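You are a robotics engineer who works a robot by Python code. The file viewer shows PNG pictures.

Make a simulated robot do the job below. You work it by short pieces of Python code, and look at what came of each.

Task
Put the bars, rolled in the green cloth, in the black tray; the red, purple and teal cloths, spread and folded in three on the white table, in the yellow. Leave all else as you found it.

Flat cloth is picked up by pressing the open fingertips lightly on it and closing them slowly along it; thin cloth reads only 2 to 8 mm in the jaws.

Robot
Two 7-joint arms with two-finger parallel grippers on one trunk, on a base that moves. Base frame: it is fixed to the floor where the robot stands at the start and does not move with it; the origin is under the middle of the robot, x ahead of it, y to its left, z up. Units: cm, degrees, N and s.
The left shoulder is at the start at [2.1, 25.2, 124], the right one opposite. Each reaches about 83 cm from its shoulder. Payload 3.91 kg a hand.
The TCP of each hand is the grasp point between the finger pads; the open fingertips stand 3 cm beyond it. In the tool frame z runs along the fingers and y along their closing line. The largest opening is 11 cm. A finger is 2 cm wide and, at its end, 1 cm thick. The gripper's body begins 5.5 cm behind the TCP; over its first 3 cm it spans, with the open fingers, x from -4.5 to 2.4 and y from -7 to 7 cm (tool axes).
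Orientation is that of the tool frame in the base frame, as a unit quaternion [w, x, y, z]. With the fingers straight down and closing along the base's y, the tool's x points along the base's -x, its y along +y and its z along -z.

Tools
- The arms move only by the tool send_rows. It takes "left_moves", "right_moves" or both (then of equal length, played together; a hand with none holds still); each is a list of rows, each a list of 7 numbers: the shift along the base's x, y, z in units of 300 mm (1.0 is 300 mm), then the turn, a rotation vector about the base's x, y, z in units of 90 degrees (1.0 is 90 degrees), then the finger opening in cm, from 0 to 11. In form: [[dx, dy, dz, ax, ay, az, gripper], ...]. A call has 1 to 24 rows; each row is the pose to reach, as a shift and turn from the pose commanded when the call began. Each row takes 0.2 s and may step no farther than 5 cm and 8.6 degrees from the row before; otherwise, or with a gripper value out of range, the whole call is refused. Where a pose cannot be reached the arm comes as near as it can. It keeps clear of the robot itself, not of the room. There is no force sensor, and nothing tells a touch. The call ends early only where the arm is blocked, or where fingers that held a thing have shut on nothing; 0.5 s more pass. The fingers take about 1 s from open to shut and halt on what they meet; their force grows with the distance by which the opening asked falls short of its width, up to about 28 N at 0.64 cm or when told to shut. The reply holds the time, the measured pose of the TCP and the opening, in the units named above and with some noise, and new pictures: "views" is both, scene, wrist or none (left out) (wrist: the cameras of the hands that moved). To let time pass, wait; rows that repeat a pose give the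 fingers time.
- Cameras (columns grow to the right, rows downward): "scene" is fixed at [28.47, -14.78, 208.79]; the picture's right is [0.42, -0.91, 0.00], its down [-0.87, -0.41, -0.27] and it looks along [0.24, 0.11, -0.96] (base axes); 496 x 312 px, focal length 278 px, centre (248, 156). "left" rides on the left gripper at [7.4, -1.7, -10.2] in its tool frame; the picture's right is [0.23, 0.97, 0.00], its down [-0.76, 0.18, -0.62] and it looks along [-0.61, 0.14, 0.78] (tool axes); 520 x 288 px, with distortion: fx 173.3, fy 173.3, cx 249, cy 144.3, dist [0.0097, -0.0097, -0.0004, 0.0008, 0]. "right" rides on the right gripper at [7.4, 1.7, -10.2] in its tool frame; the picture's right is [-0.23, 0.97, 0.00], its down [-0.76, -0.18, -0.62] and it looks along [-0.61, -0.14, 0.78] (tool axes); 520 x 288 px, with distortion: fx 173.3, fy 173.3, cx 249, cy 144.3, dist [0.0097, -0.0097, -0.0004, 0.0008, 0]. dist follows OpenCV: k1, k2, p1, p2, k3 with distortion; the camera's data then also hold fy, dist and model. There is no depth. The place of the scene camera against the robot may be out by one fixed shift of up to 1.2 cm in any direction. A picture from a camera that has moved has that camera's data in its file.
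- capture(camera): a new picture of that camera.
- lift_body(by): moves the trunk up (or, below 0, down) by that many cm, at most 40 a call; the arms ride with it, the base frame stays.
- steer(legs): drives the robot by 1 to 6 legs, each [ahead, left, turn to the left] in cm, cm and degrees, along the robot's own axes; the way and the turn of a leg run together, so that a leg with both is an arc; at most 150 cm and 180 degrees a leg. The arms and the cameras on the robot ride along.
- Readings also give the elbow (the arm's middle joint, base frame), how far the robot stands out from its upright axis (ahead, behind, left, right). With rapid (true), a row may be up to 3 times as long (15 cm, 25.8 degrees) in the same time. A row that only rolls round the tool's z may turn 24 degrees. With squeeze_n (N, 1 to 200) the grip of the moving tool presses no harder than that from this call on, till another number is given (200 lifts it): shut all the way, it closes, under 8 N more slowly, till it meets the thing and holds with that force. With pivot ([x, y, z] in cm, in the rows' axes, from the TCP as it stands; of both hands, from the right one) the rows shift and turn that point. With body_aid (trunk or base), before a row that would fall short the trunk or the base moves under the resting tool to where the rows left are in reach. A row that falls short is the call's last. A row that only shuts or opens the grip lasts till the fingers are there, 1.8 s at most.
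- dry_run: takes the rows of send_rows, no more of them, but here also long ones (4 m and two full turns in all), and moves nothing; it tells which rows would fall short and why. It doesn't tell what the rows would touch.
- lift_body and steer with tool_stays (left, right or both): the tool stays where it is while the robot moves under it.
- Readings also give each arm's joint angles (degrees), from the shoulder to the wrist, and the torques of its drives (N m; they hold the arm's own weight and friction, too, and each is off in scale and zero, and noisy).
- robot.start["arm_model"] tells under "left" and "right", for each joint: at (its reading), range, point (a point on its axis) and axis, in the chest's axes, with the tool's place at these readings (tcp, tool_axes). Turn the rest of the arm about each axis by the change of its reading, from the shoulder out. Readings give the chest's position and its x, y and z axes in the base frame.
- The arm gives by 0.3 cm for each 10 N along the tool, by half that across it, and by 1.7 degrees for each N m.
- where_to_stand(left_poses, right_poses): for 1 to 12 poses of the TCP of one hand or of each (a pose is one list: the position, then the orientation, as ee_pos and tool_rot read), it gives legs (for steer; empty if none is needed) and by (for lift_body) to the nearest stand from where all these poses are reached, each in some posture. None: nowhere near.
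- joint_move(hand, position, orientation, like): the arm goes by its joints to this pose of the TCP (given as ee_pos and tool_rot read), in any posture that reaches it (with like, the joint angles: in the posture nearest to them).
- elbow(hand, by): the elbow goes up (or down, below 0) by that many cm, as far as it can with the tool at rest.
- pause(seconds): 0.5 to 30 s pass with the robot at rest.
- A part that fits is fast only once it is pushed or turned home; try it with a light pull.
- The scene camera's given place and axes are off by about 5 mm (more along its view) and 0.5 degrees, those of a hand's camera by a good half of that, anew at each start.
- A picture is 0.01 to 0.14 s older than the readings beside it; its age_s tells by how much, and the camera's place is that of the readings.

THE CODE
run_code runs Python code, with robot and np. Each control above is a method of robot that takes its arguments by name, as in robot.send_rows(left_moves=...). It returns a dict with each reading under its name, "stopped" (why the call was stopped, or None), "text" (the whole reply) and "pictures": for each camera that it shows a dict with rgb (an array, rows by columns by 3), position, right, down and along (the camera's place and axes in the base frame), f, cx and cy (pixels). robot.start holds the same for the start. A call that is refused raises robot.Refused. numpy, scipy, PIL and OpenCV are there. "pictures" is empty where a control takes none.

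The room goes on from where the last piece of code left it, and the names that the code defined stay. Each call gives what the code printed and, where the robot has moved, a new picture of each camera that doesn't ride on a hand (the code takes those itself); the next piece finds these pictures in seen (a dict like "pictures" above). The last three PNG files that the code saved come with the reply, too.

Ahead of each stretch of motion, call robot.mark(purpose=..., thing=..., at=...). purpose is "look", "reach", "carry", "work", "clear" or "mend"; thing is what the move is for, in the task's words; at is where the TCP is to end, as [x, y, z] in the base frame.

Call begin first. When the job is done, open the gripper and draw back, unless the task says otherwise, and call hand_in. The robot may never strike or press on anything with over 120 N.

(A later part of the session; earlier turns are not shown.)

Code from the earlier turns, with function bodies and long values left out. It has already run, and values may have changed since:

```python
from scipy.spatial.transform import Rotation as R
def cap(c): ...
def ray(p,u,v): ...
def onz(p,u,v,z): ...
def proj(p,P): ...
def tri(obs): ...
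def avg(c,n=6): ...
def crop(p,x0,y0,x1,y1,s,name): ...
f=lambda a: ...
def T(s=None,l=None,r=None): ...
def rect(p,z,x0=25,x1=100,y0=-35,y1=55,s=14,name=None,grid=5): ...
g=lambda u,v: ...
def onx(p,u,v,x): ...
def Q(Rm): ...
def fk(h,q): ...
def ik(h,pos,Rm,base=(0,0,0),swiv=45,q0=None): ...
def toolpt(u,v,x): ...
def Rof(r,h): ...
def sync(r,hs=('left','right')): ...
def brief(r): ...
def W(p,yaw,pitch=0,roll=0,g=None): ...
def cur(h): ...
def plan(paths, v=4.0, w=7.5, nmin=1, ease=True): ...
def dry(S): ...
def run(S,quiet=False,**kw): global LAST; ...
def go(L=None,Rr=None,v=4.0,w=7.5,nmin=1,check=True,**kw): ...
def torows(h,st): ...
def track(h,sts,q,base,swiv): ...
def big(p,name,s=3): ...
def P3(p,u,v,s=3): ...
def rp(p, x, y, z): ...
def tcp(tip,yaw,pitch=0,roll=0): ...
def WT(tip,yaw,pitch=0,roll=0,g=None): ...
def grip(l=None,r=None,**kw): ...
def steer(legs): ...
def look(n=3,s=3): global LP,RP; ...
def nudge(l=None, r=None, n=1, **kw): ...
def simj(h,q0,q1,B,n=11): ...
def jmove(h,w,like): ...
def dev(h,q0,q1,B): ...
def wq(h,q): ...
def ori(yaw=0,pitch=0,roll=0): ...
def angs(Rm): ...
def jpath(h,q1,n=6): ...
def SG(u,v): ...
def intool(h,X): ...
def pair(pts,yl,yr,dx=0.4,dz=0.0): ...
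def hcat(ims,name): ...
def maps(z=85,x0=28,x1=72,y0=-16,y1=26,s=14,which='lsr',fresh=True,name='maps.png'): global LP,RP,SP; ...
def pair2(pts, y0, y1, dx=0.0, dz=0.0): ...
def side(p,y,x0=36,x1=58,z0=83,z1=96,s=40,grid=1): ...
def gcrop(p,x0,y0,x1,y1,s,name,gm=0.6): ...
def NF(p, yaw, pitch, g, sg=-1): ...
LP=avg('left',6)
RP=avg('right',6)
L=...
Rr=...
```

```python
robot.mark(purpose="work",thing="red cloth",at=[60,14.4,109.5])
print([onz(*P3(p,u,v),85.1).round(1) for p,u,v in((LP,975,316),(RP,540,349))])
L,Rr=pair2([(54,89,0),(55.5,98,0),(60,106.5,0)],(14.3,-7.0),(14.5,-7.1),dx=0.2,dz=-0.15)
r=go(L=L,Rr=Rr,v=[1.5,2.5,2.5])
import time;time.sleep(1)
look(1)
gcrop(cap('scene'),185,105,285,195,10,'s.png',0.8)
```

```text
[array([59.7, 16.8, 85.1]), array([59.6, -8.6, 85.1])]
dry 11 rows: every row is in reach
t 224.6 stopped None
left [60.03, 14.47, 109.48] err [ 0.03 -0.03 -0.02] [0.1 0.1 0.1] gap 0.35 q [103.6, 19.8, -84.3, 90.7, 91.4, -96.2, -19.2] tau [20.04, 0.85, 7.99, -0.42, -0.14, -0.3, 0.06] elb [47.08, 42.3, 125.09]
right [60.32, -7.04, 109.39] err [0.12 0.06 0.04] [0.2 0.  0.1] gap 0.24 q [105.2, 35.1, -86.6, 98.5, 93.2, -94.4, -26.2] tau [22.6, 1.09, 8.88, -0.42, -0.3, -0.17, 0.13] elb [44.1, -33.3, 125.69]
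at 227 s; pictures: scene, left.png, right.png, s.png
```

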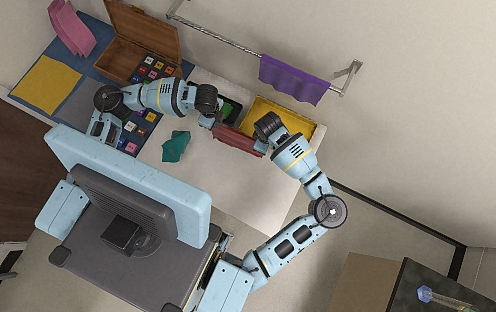

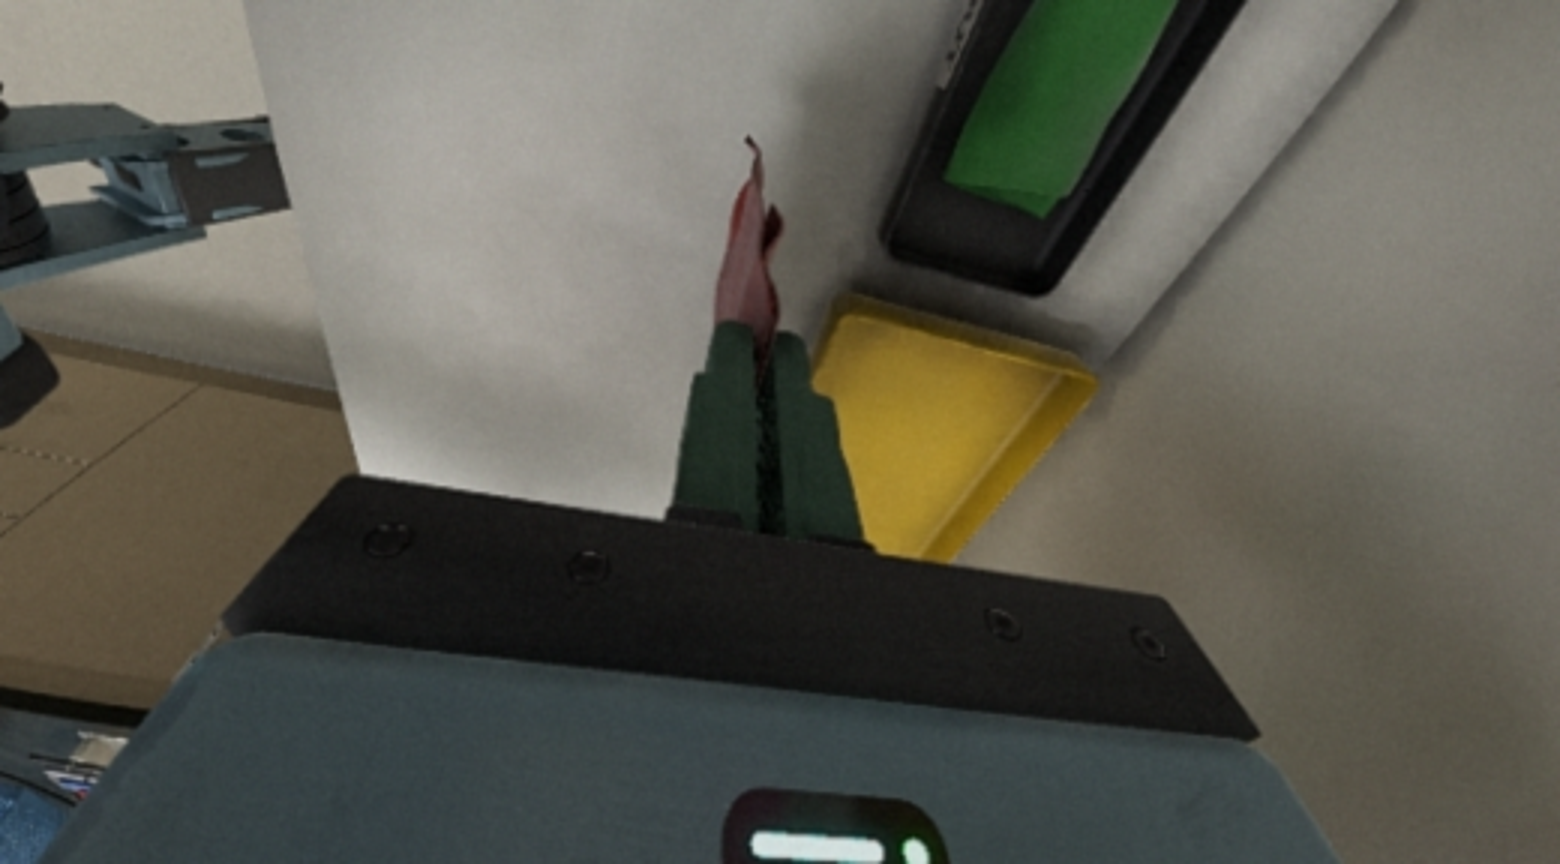

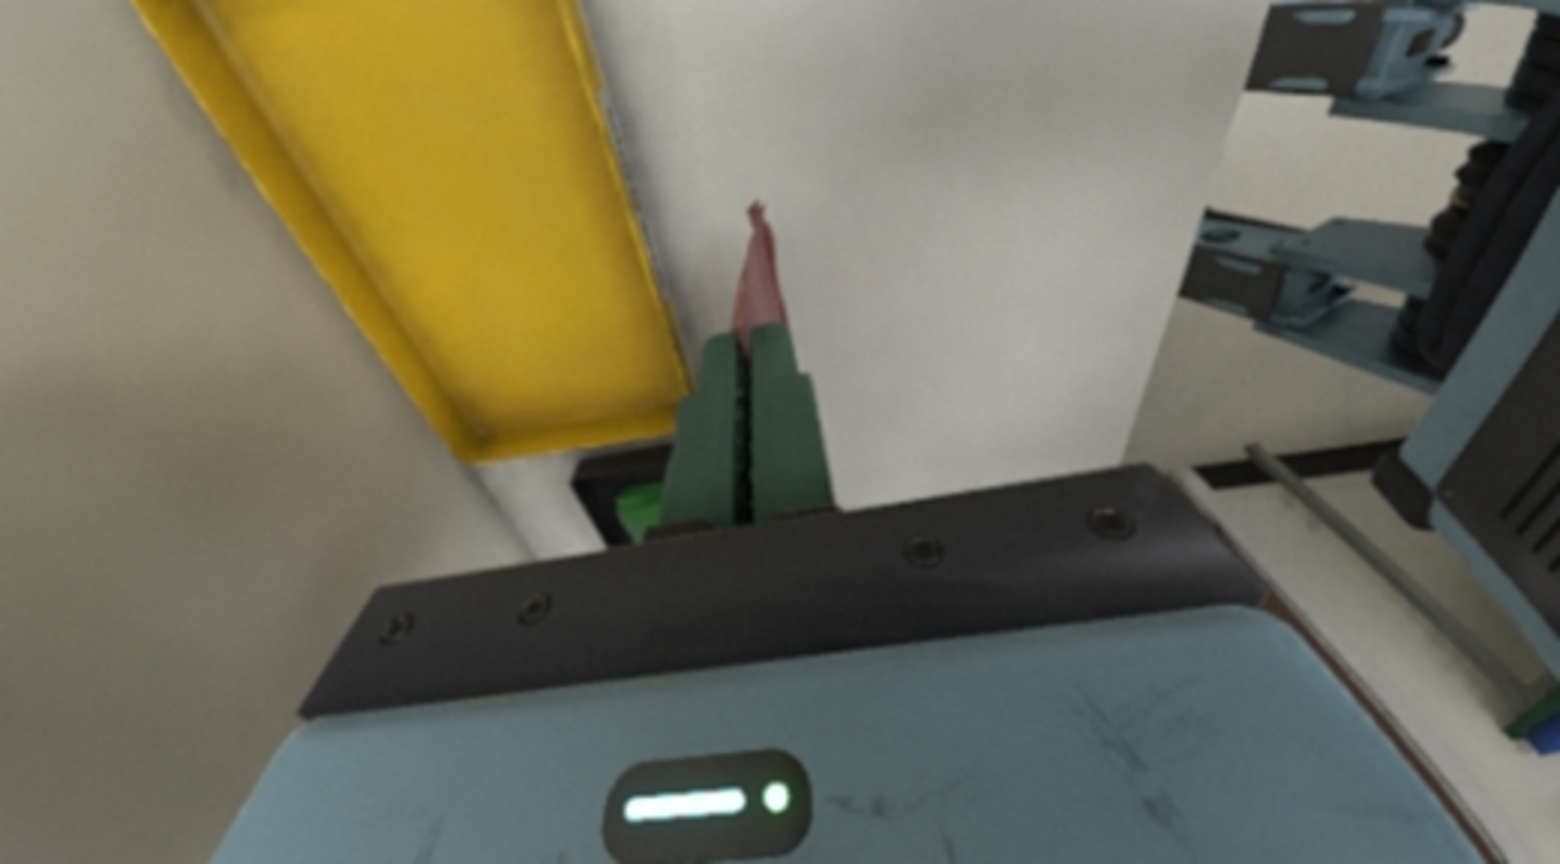

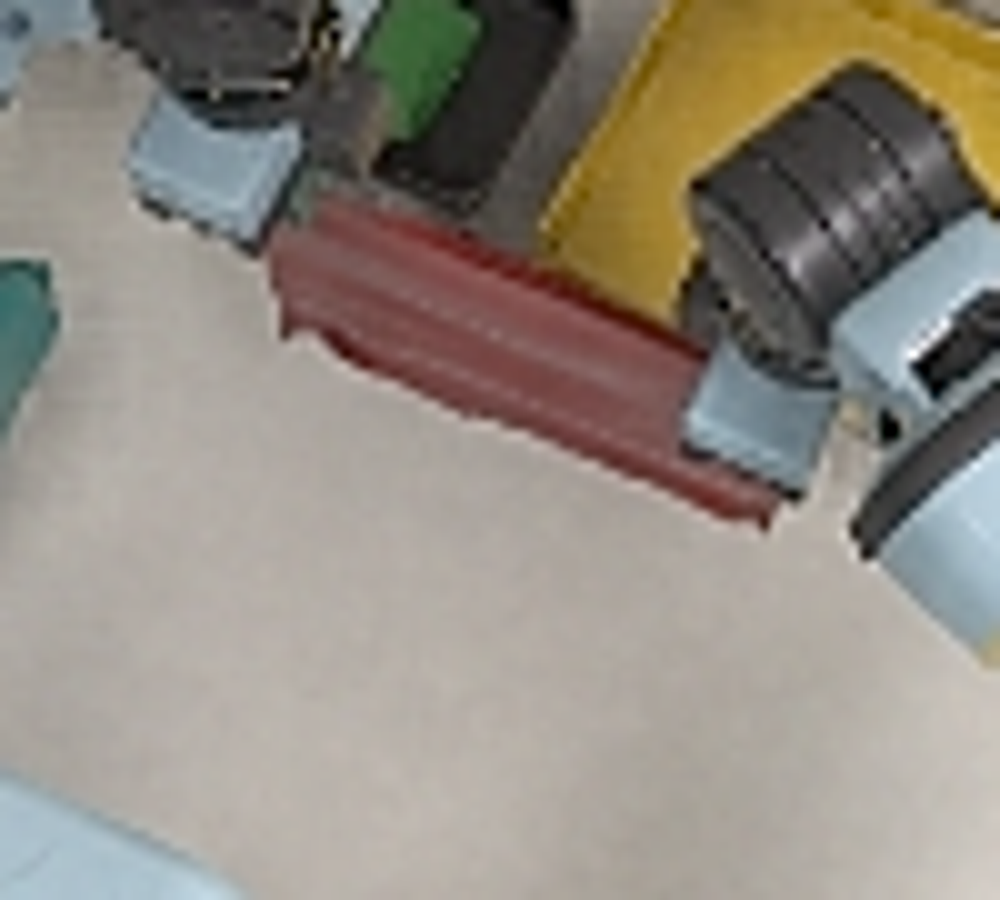

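```python
SP=avg('scene',4);LP=avg('left',3);RP=avg('right',3)
def SC(x0,y0,s,u,v,p=None): return (p or SP,x0+(u+.5)/s-.5,y0+(v+.5)/s-.5)
print(tri([P3(LP,748,137),SC(185,105,10,285,337)]))
print(tri([P3(RP,755,203),SC(185,105,10,768,527)]))
def onyp(p,u,v,y):
    o,d=ray(p,u,v);return (o+d*(y-o[1])/d[1]).round(1)
print('inner flap L',onyp(*P3(LP,772,205),16.8))
for y in (15.5,16,16.5,17): print(y,onyp(*P3(LP,748,137),y))
for y in (-7.5,-8,-8.5): print(y,onyp(*P3(RP,755,203),y))
gcrop(LP,225,35,285,130,10,'l.png');gcrop(RP,225,55,285,130,10,'r.png')
```

```text
(array([59.33, 17.14, 88.97]), [0.0, 0.0])
(array([60.1 , -6.68, 89.74]), [0.18, 0.18])
inner flap L [60.3 16.8 99.5]
15.5 [59.7 15.5 78.2]
16 [59.6 16.  81.5]
16.5 [59.5 16.5 84.8]
17 [59.4 17.  88.1]
-7.5 [59.9 -7.5 92.3]
-8 [59.8 -8.  94.3]
-8.5 [59.7 -8.5 96.2]
at 227 s; pictures: l.png, r.png
```

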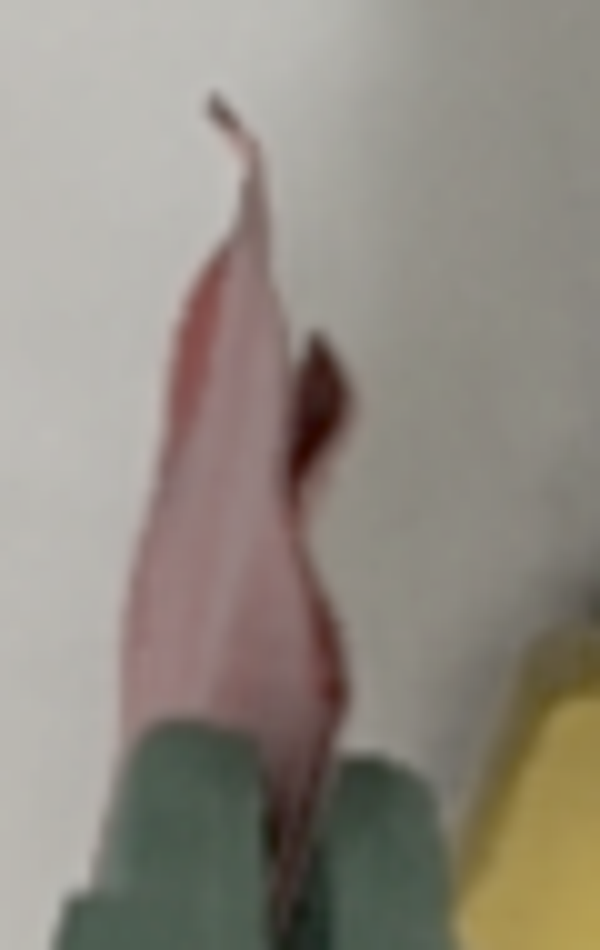

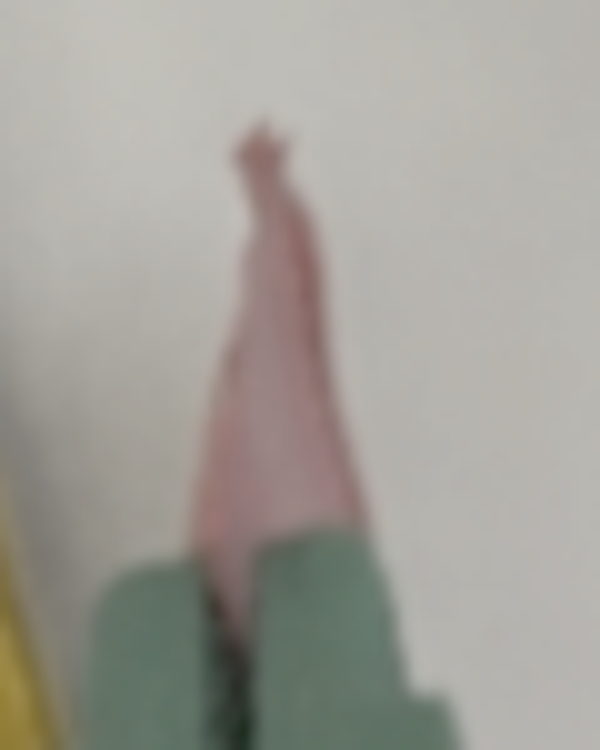

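```python
robot.mark(purpose="work",thing="red cloth",at=[48.5,14.5,96.3])
L,Rr=pair2([(59.3,103.2,0),(54,101.4,-3),(51.3,97.8,-8),(48.3,93.3,-14)],(14.5,-7.1),(14.5,-7.1),dx=0.3,dz=-0.6)
r=go(L=L,Rr=Rr,v=[1.5,1.5,1.7,1.7])
look(3)
maps(85.1,42,68,-14,22,s=17,fresh=False,which='lr')
```

```text
dry 12 rows: every row is in reach
t 229.5 stopped None
left [49.09, 14.42, 96.2] err [ 0.06 -0.08 -0.01] [0.1 0.  0.2] gap 0.35 q [89.0, 23.2, -90.7, 103.6, 90.6, -89.6, -9.7] tau [18.2, -0.44, 7.72, 0.95, 0.32, -0.42, 0.06] elb [45.69, 44.2, 116.79]
right [49.36, -7.06, 95.57] err [ 0.03  0.04 -0.04] [-0.1 -0.3  0. ] gap 0.24 q [91.4, 39.1, -94.6, 111.1, 91.2, -86.6, -17.8] tau [20.0, 1.33, 8.68, 1.34, 0.04, -0.12, 0.11] elb [42.42, -35.29, 118.69]
at 230 s; pictures: scene, left.png, right.png, maps.png
```

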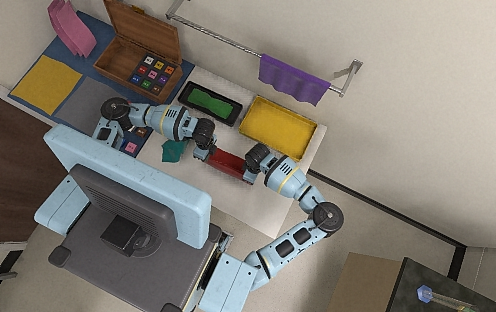

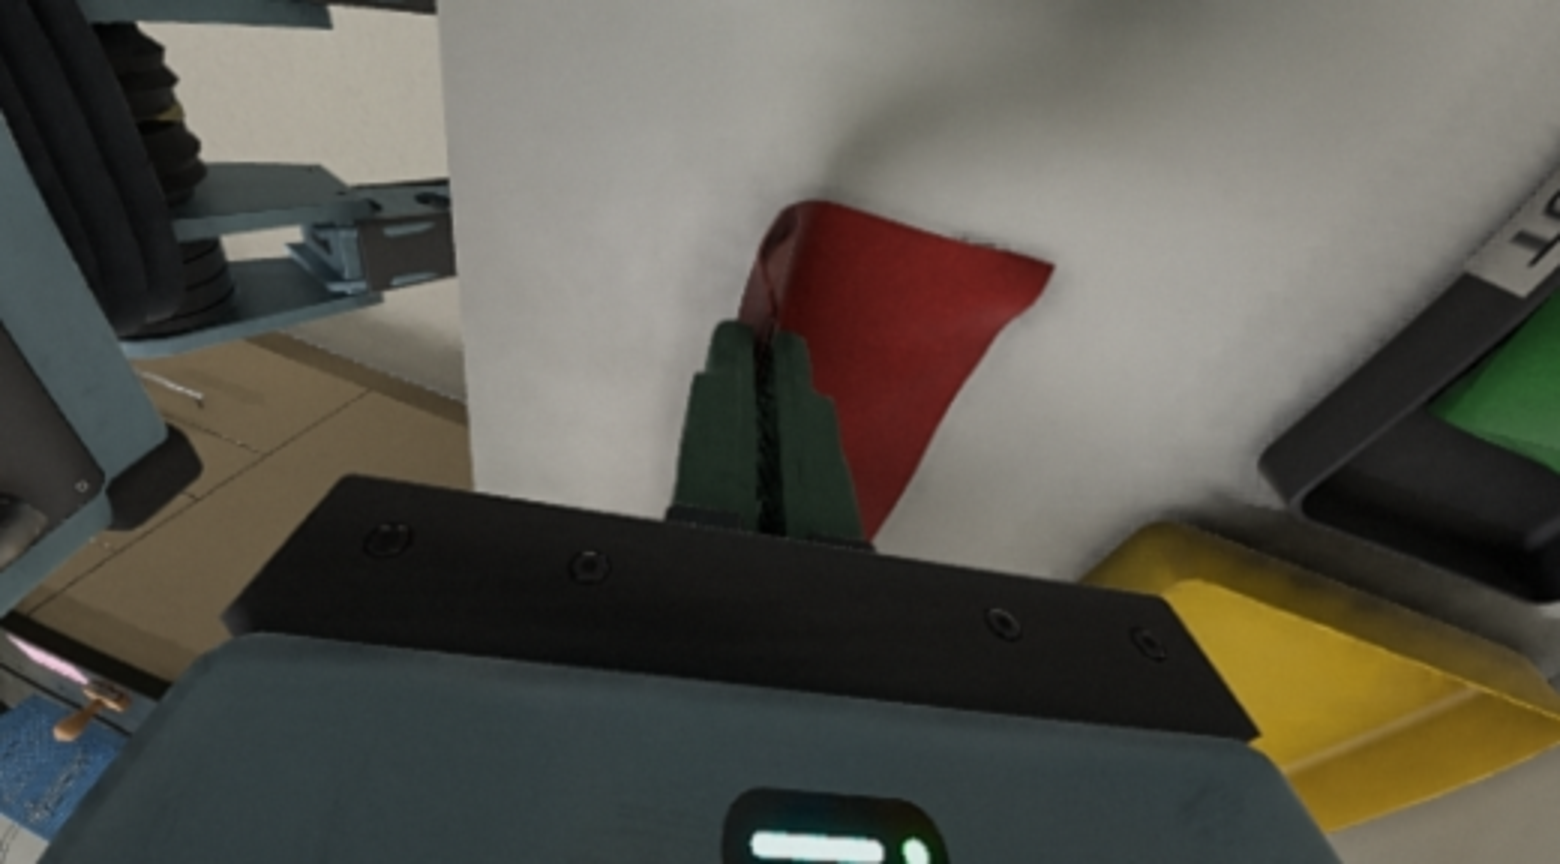

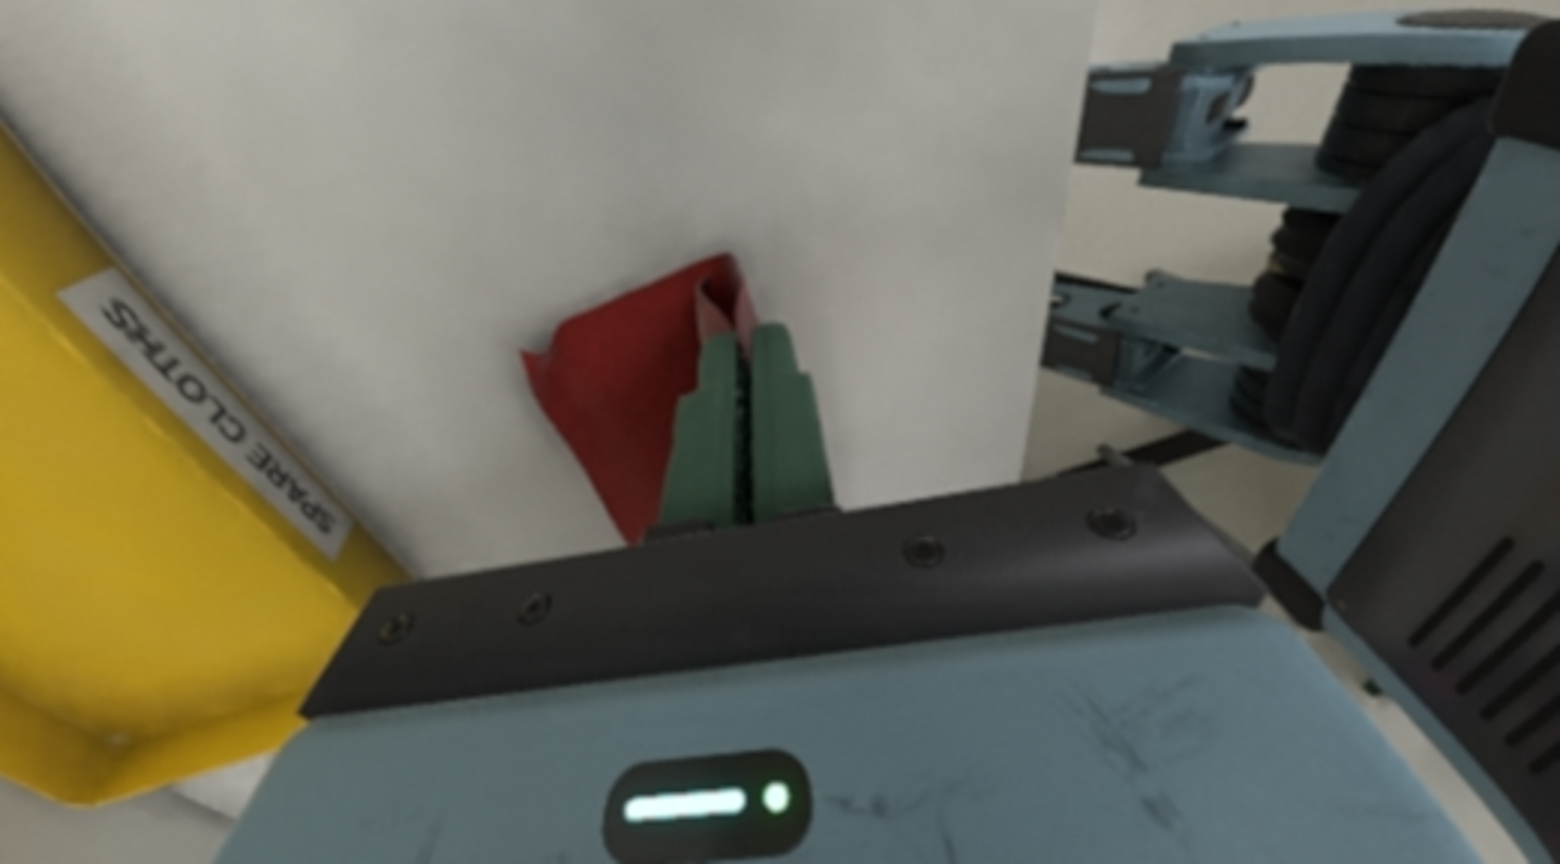

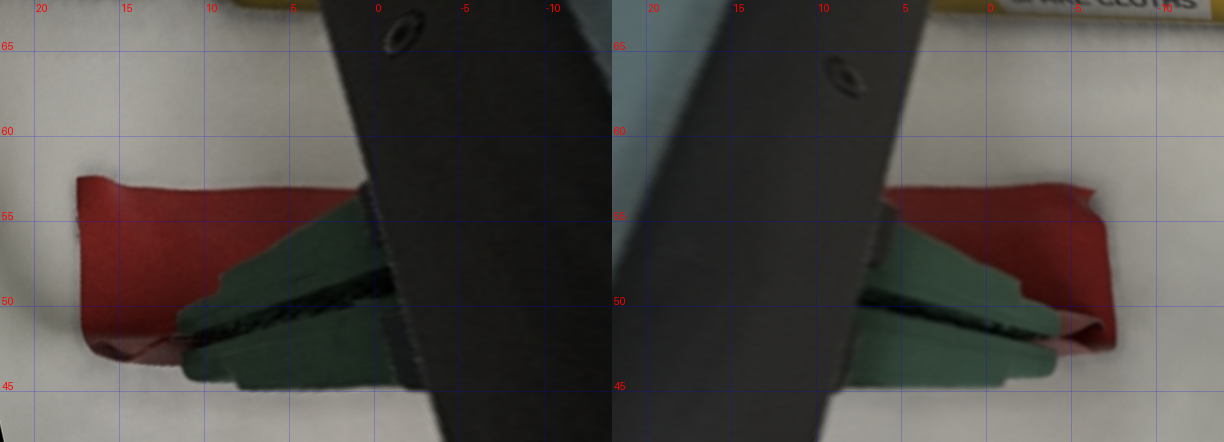

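```python
robot.mark(purpose="work",thing="red cloth",at=[56,14.6,89.5])
L,Rr=pair2([(48.6,91.5,-20),(51.4,89.2,-29),(54.3,87.0,-35)],(14.5,-7.1),(14.8,-6.6),dx=(0.2,-0.2),dz=-0.3)
r=go(L=L,Rr=Rr,v=1.2,w=5)
look(3)
maps(85.5,42,68,-14,22,s=17,fresh=True)
```

```text
dry 9 rows: every row is in reach
t 232.2 stopped None
left [56.05, 14.79, 89.4] err [ 0.03 -0.01 -0.06] [-0.2 -0.2 -0.3] gap 0.35 q [82.5, 9.5, -91.0, 59.6, 102.1, -98.9, -39.7] tau [20.52, -0.85, 6.1, 1.38, 0.41, -0.45, 0.04] elb [46.2, 36.3, 112.9]
right [55.87, -6.55, 89.17] err [0.05 0.05 0.01] [-0.1 -0.  -0.1] gap 0.24 q [84.1, 22.9, -94.4, 69.3, 103.9, -97.4, -42.9] tau [23.47, 1.2, 8.21, 1.23, 0.23, -0.26, 0.12] elb [45.39, -26.81, 114.02]
at 232 s; pictures: scene, left.png, right.png, maps.png
```

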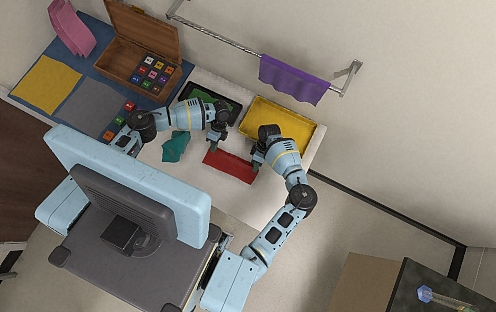

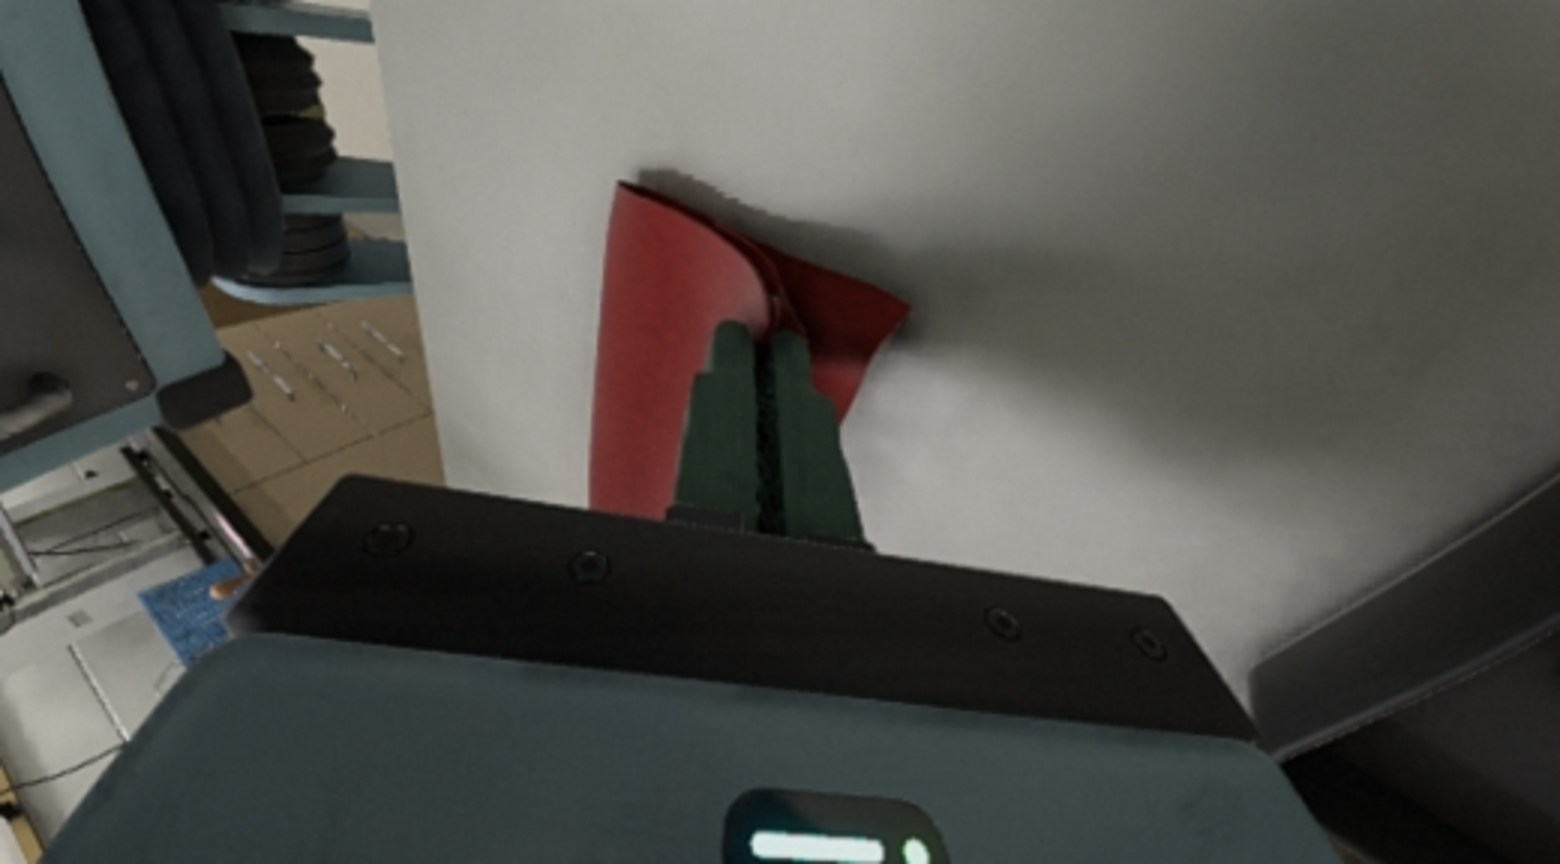

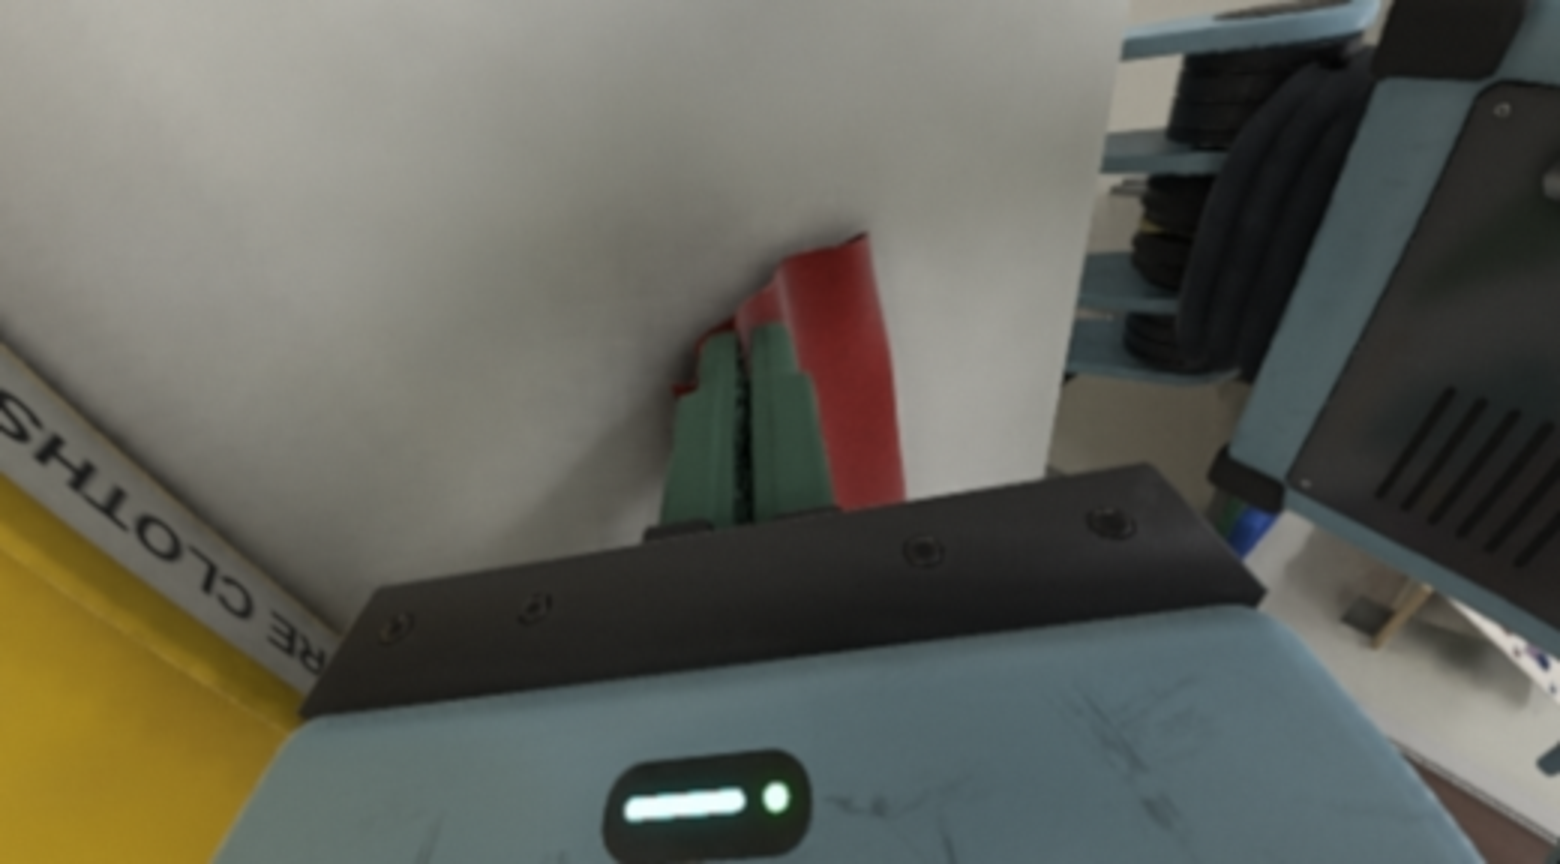

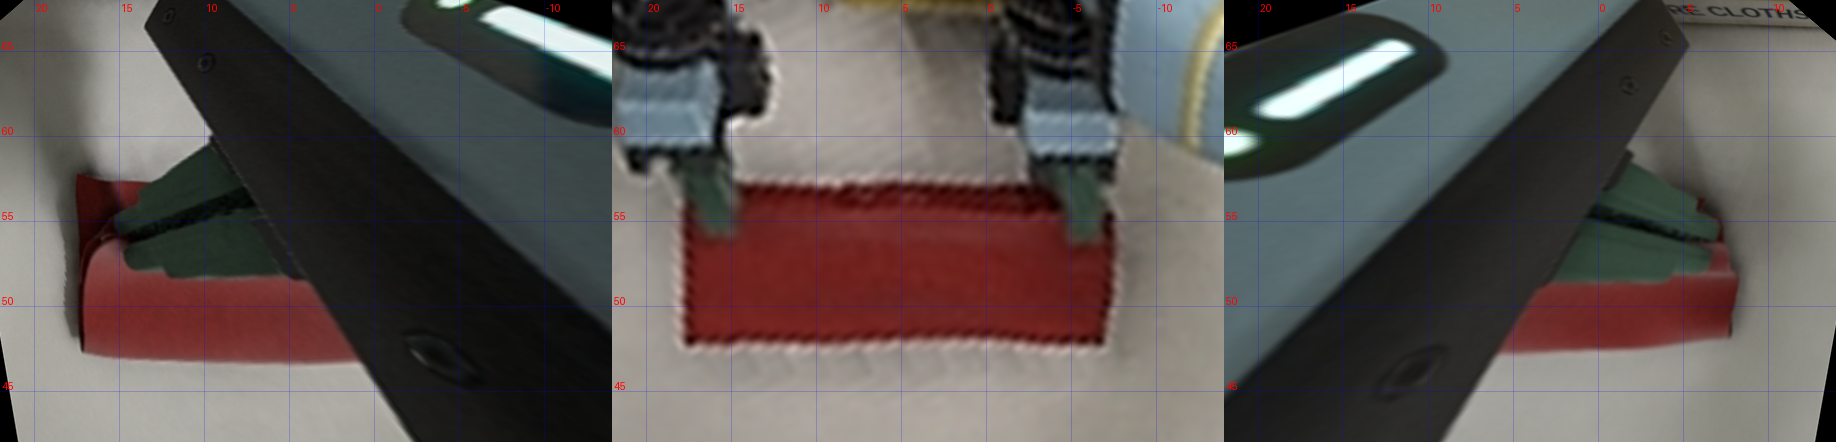

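```python
robot.mark(purpose="clear",thing="red cloth",at=[56,14.5,91])
r=go(L=[WT([55.2,14.8,87.4],270,-24,0,2.6),WT([56.2,14.4,88.2],270,-8,0,5.6)],Rr=[WT([55.0,-6.6,87.1],-270,-24,0,2.6),WT([56.0,-6.2,88.0],-270,-8,0,5.6)],v=1.0,w=6,check=False)
look(3)
maps(85.5,42,68,-14,22,s=17,fresh=True)
```

```text
t 233.7 stopped None
left [56.7, 14.37, 91.14] err [ 0.08 -0.03 -0.03] [0.  0.1 0. ] gap 5.63 q [88.0, 18.8, -94.9, 87.2, 84.5, -83.0, -21.3] tau [19.55, -0.51, 7.95, 0.76, 0.26, -0.25, -0.04] elb [46.19, 41.7, 115.9]
right [56.52, -6.23, 90.94] err [ 0.1  -0.03 -0.03] [0.1 0.  0.1] gap 5.63 q [89.4, 32.7, -97.2, 95.5, 85.1, -80.6, -26.3] tau [22.17, 1.13, 9.5, 0.98, 0.15, -0.09, 0.04] elb [44.0, -32.09, 117.19]
at 234 s; pictures: scene, left.png, right.png, maps.png
```

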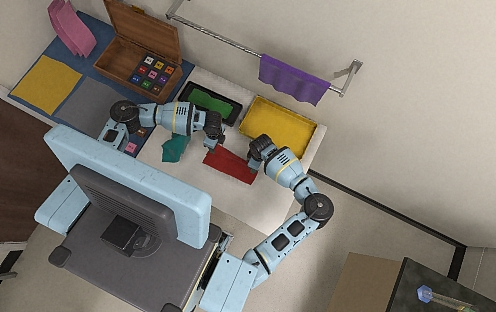

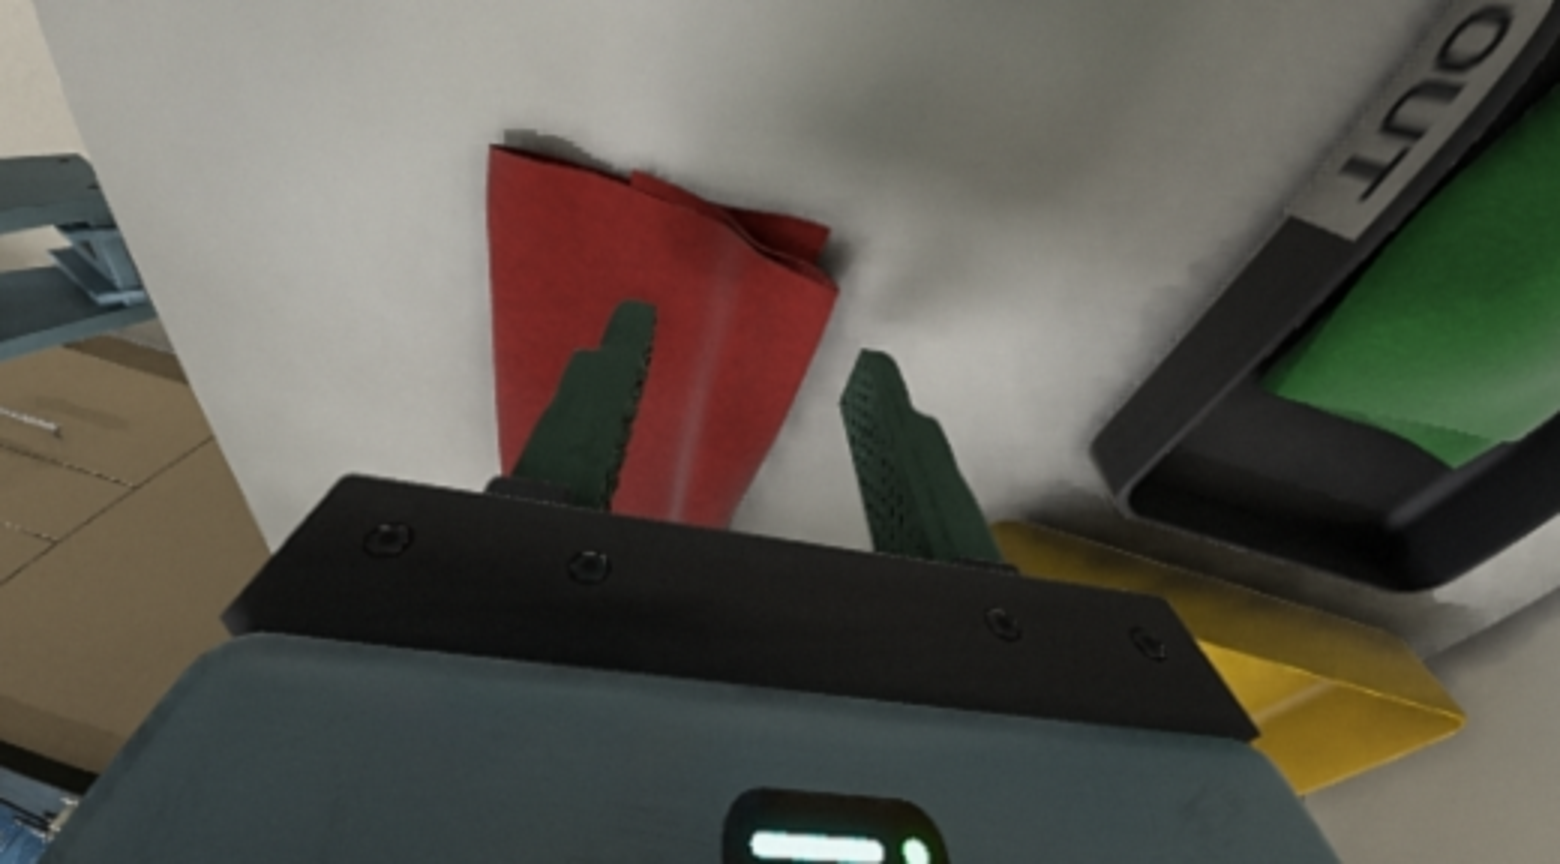

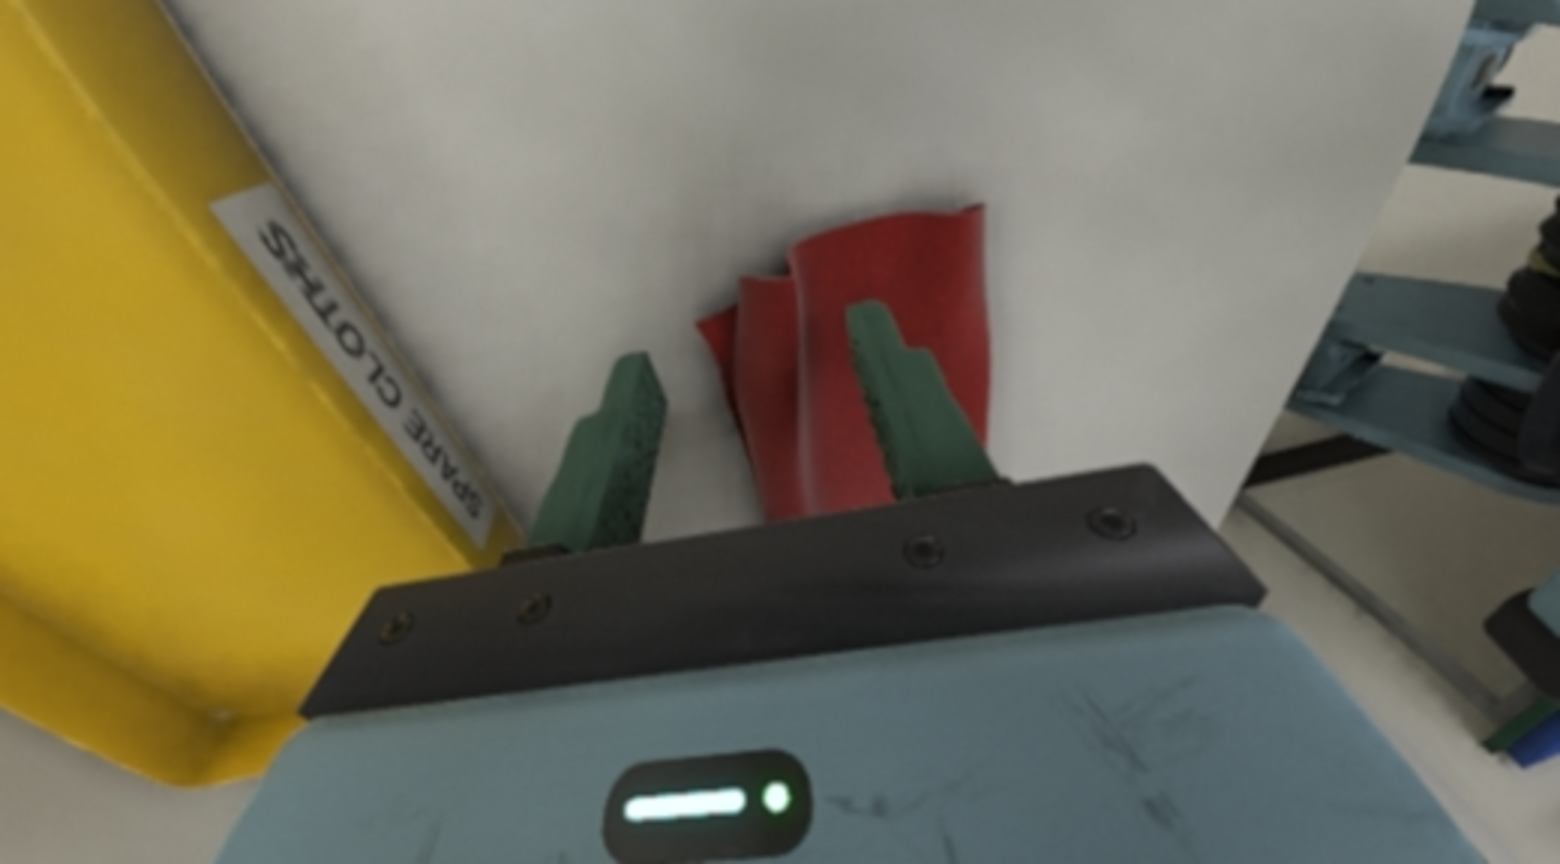

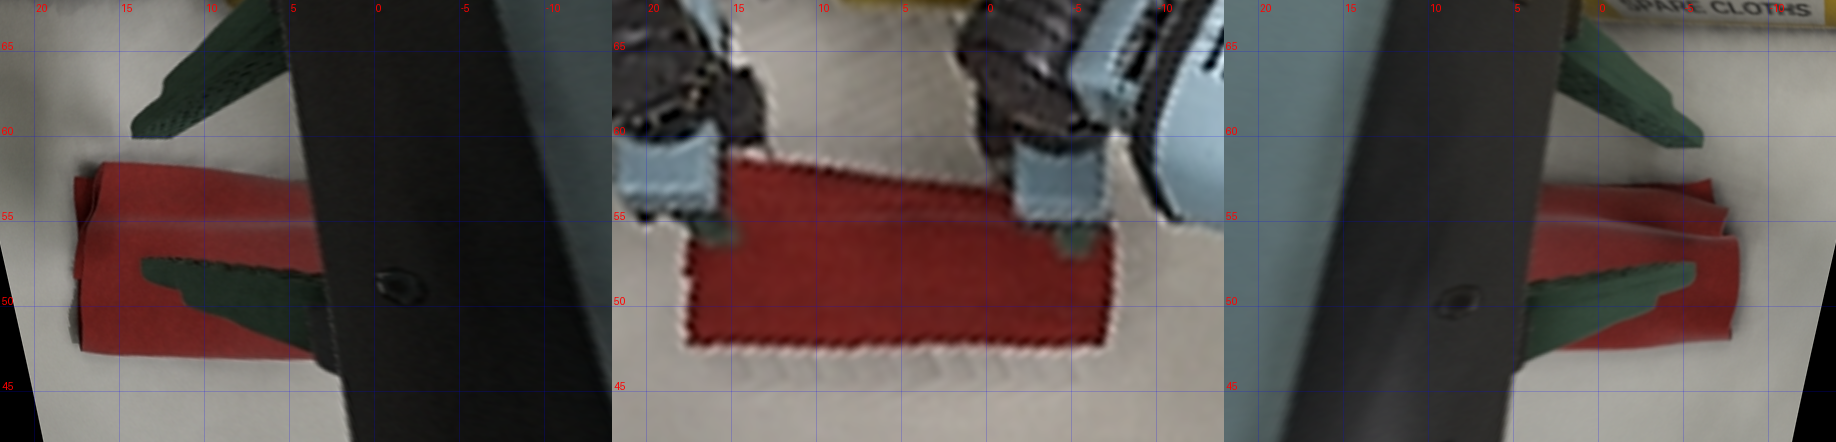

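```python
def Q(w):
    q=R.from_matrix(ori(*w[3:6])).as_quat();return [float(q[3]),*map(float,q[:3])]
def pose(w): return [*map(float,w[:3]),*Q(w)]
print(LAST['trunk travel left (down, up)'],LAST['robot x, y, heading'],LAST['stands out'],LAST['chest position'],LAST['chest axes'])
for ro in (0,-12,-20):
  for yl in (2.5,):
    Lp=[WT([76.5,yl,86],270,0,ro),WT([71,yl,96],270,0,ro)];Rp=[WT([76.5,yl-19.5,86],-270,0,0),WT([71,yl-19.5,96],-270,0,0)]
    r=robot.where_to_stand(left_poses=[pose(w) for w in Lp],right_poses=[pose(w) for w in Rp]);print(ro,r['text'])
    dry(plan({'left':Lp[::-1],'right':Rp[::-1]}))
SP=avg('scene',4)
hcat([rect(SP,85.3,62,94,-30,14,s=18),rect(SP,89.3,62,94,-30,14,s=18)],'tray.png')
```

```text
[-49.4, 2.1] [13.0, 8.16, 0.4] [52.0, 28.0, 40.0, 48.0] [13.05, 8.41, 124.5] [[0.9774, 0.0052, -0.2113], [-0.0053, 1.0, 0.0001], [0.2113, 0.001, 0.9774]]
0 legs: [[15.0, 0.0, 0.0], [0.0, 0.0, -15.0]]
by: 0.0
dry 11 rows: left hand would fall short: row 7, 8, 9, 10, 11 (row 7: the arm would meet the robot's body; short by 1.1 cm and 0.0 degrees; no clear posture reaches the last pose from here; it does with the base 10.0 cm ahead and 0.0 to the left and the trunk moved by -15.0; with body_aid the robot looks for a place from which the rows are in reach)
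-12 legs: [[15.0, 0.0, 0.0]]
by: 0.0
dry 11 rows: left hand would fall short: row 8, 9, 10, 11 (row 8: the arm is stretched; short by 0.6 cm and 0.0 degrees; the last pose is in reach with the trunk moved by -10.0 cm; with body_aid the robot looks for a place from which the rows are in reach)
-20 legs: [[7.5, 0.0, 0.0]]
by: -20.0
dry 11 rows: left hand would fall short: row 9, 10, 11 (row 9: the arm is stretched; short by 2.2 cm and 0.0 degrees; the last pose is in reach with the trunk moved by -5.0 cm; with body_aid the robot looks for a place from which the rows are in reach)
at 234 s; pictures: scene, tray.png
```

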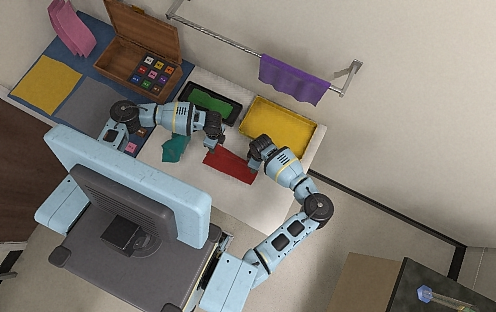

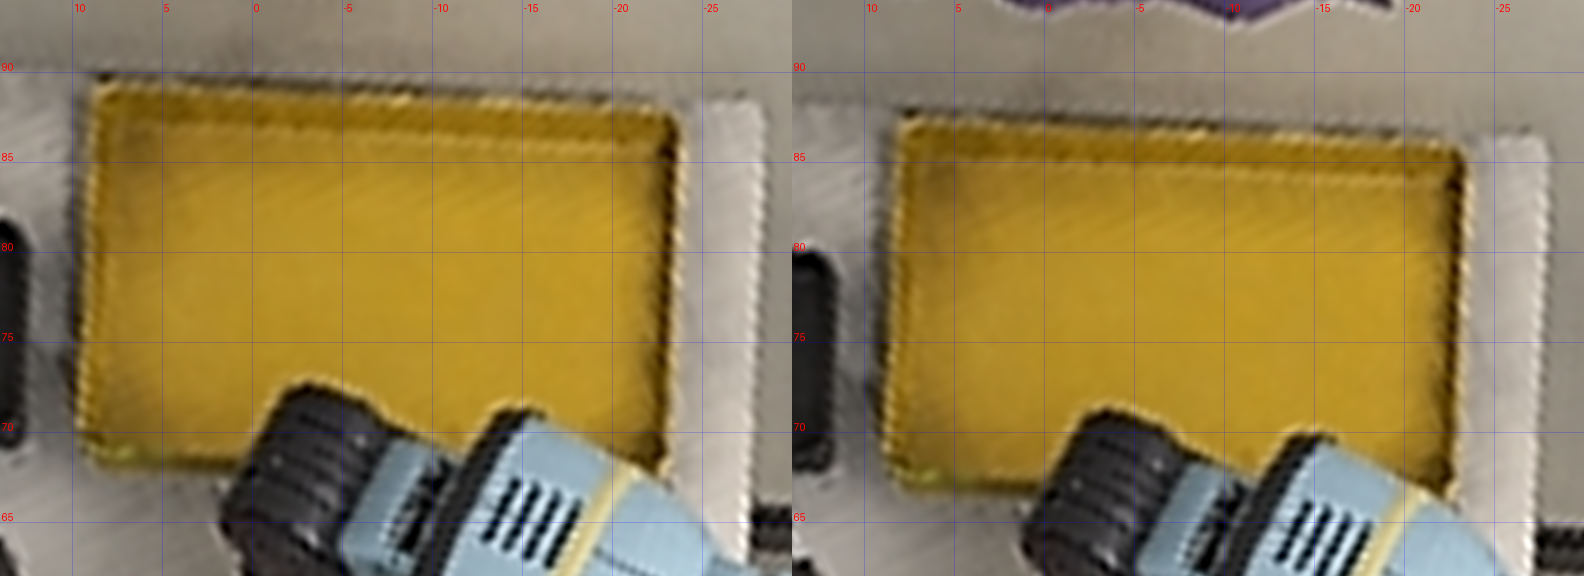

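```python
def fakecam(h,pos,yaw,pitch,roll=0):
    P=LP if h=='left' else RP
    Rm0=Rof(LAST,h);p0=np.array(LAST[h+'_ee_pos']);Rm=ori(yaw,pitch,roll);T=Rm@Rm0.T
    q=dict(P);q['position']=np.array(pos)+T@(np.array(P['position'])-p0)
    for k in('right','down','along'):q[k]=T@np.array(P[k])
    return q
a=fakecam('left',(44.94,14.91,92.85),270,-45);b=fakecam('left',(52.3,14.64,89.69),270,-50);c=fakecam('left',(49.9,14.57,89.5),270,-25);d=fakecam('left',(56.05,14.79,89.4),270,-35)
print('bumper',tri([P3(a,457,420),P3(b,417,373),P3(c,190,467),P3(d,252,390)]))
print('screw',tri([P3(a,373,419),P3(b,329,356),P3(c,47,487),P3(d,133,385)]))
print('chest bottom edge left side',tri([P3(a,380,5),P3(a,380,5)]) if 0 else '')
a=fakecam('right',(44.76,-4.88,92.74),-270,-45);b=fakecam('right',(49.93,-5.08,89.52),-270,-50);c=fakecam('right',(49.53,-5.12,89.38),-270,-25)
print('screw R',tri([P3(a,1192,138),P3(b,1232,106)]))
```

```text
bumper (array([15.71, -7.48, 90.06]), [0.26, 0.18, 0.11, 0.23])
screw (array([17.96, -3.35, 95.79]), [0.09, 0.13, 0.04, 0.21])
chest bottom edge left side 
screw R (array([17.81, -3.56, 95.21]), [0.07, 0.07])
at 234 s; pictures: none, as the robot has not moved
```

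```python
robot.mark(purpose="reach",thing="red cloth",at=[55.7,14.3,88])
L=[WT([55.7,14.3,86.5],270,-4,0,6.0),WT([55.7,14.3,84.98],270,-3,0,6.0)]
Rr=[WT([55.2,-4.6,86.9],-270,-4,0,5.3),WT([55.05,-4.6,84.82],-270,-3.3,0,5.2)]
r=go(L=L,Rr=Rr,v=[1.2,0.7],check=False)
look(3)
```

```text
t 235.1 stopped None
left [55.94, 14.28, 88.06] err [ 0.08 -0.02  0.08] [0.  0.2 0. ] gap 6.02 q [85.4, 19.4, -97.3, 90.2, 77.0, -78.5, -17.3] tau [17.25, -1.37, 7.19, 1.05, 0.14, -0.04, 0.0] elb [45.7, 42.0, 114.4]
right [55.3, -4.56, 87.87] err [0.08 0.04 0.05] [ 0.  -0.1  0.1] gap 5.35 q [86.4, 31.4, -99.2, 98.4, 76.8, -76.2, -20.3] tau [19.9, 0.67, 8.45, 1.08, -0.05, 0.14, 0.0] elb [43.89, -31.4, 115.5]
at 235 s; pictures: scene, left.png, right.png
```

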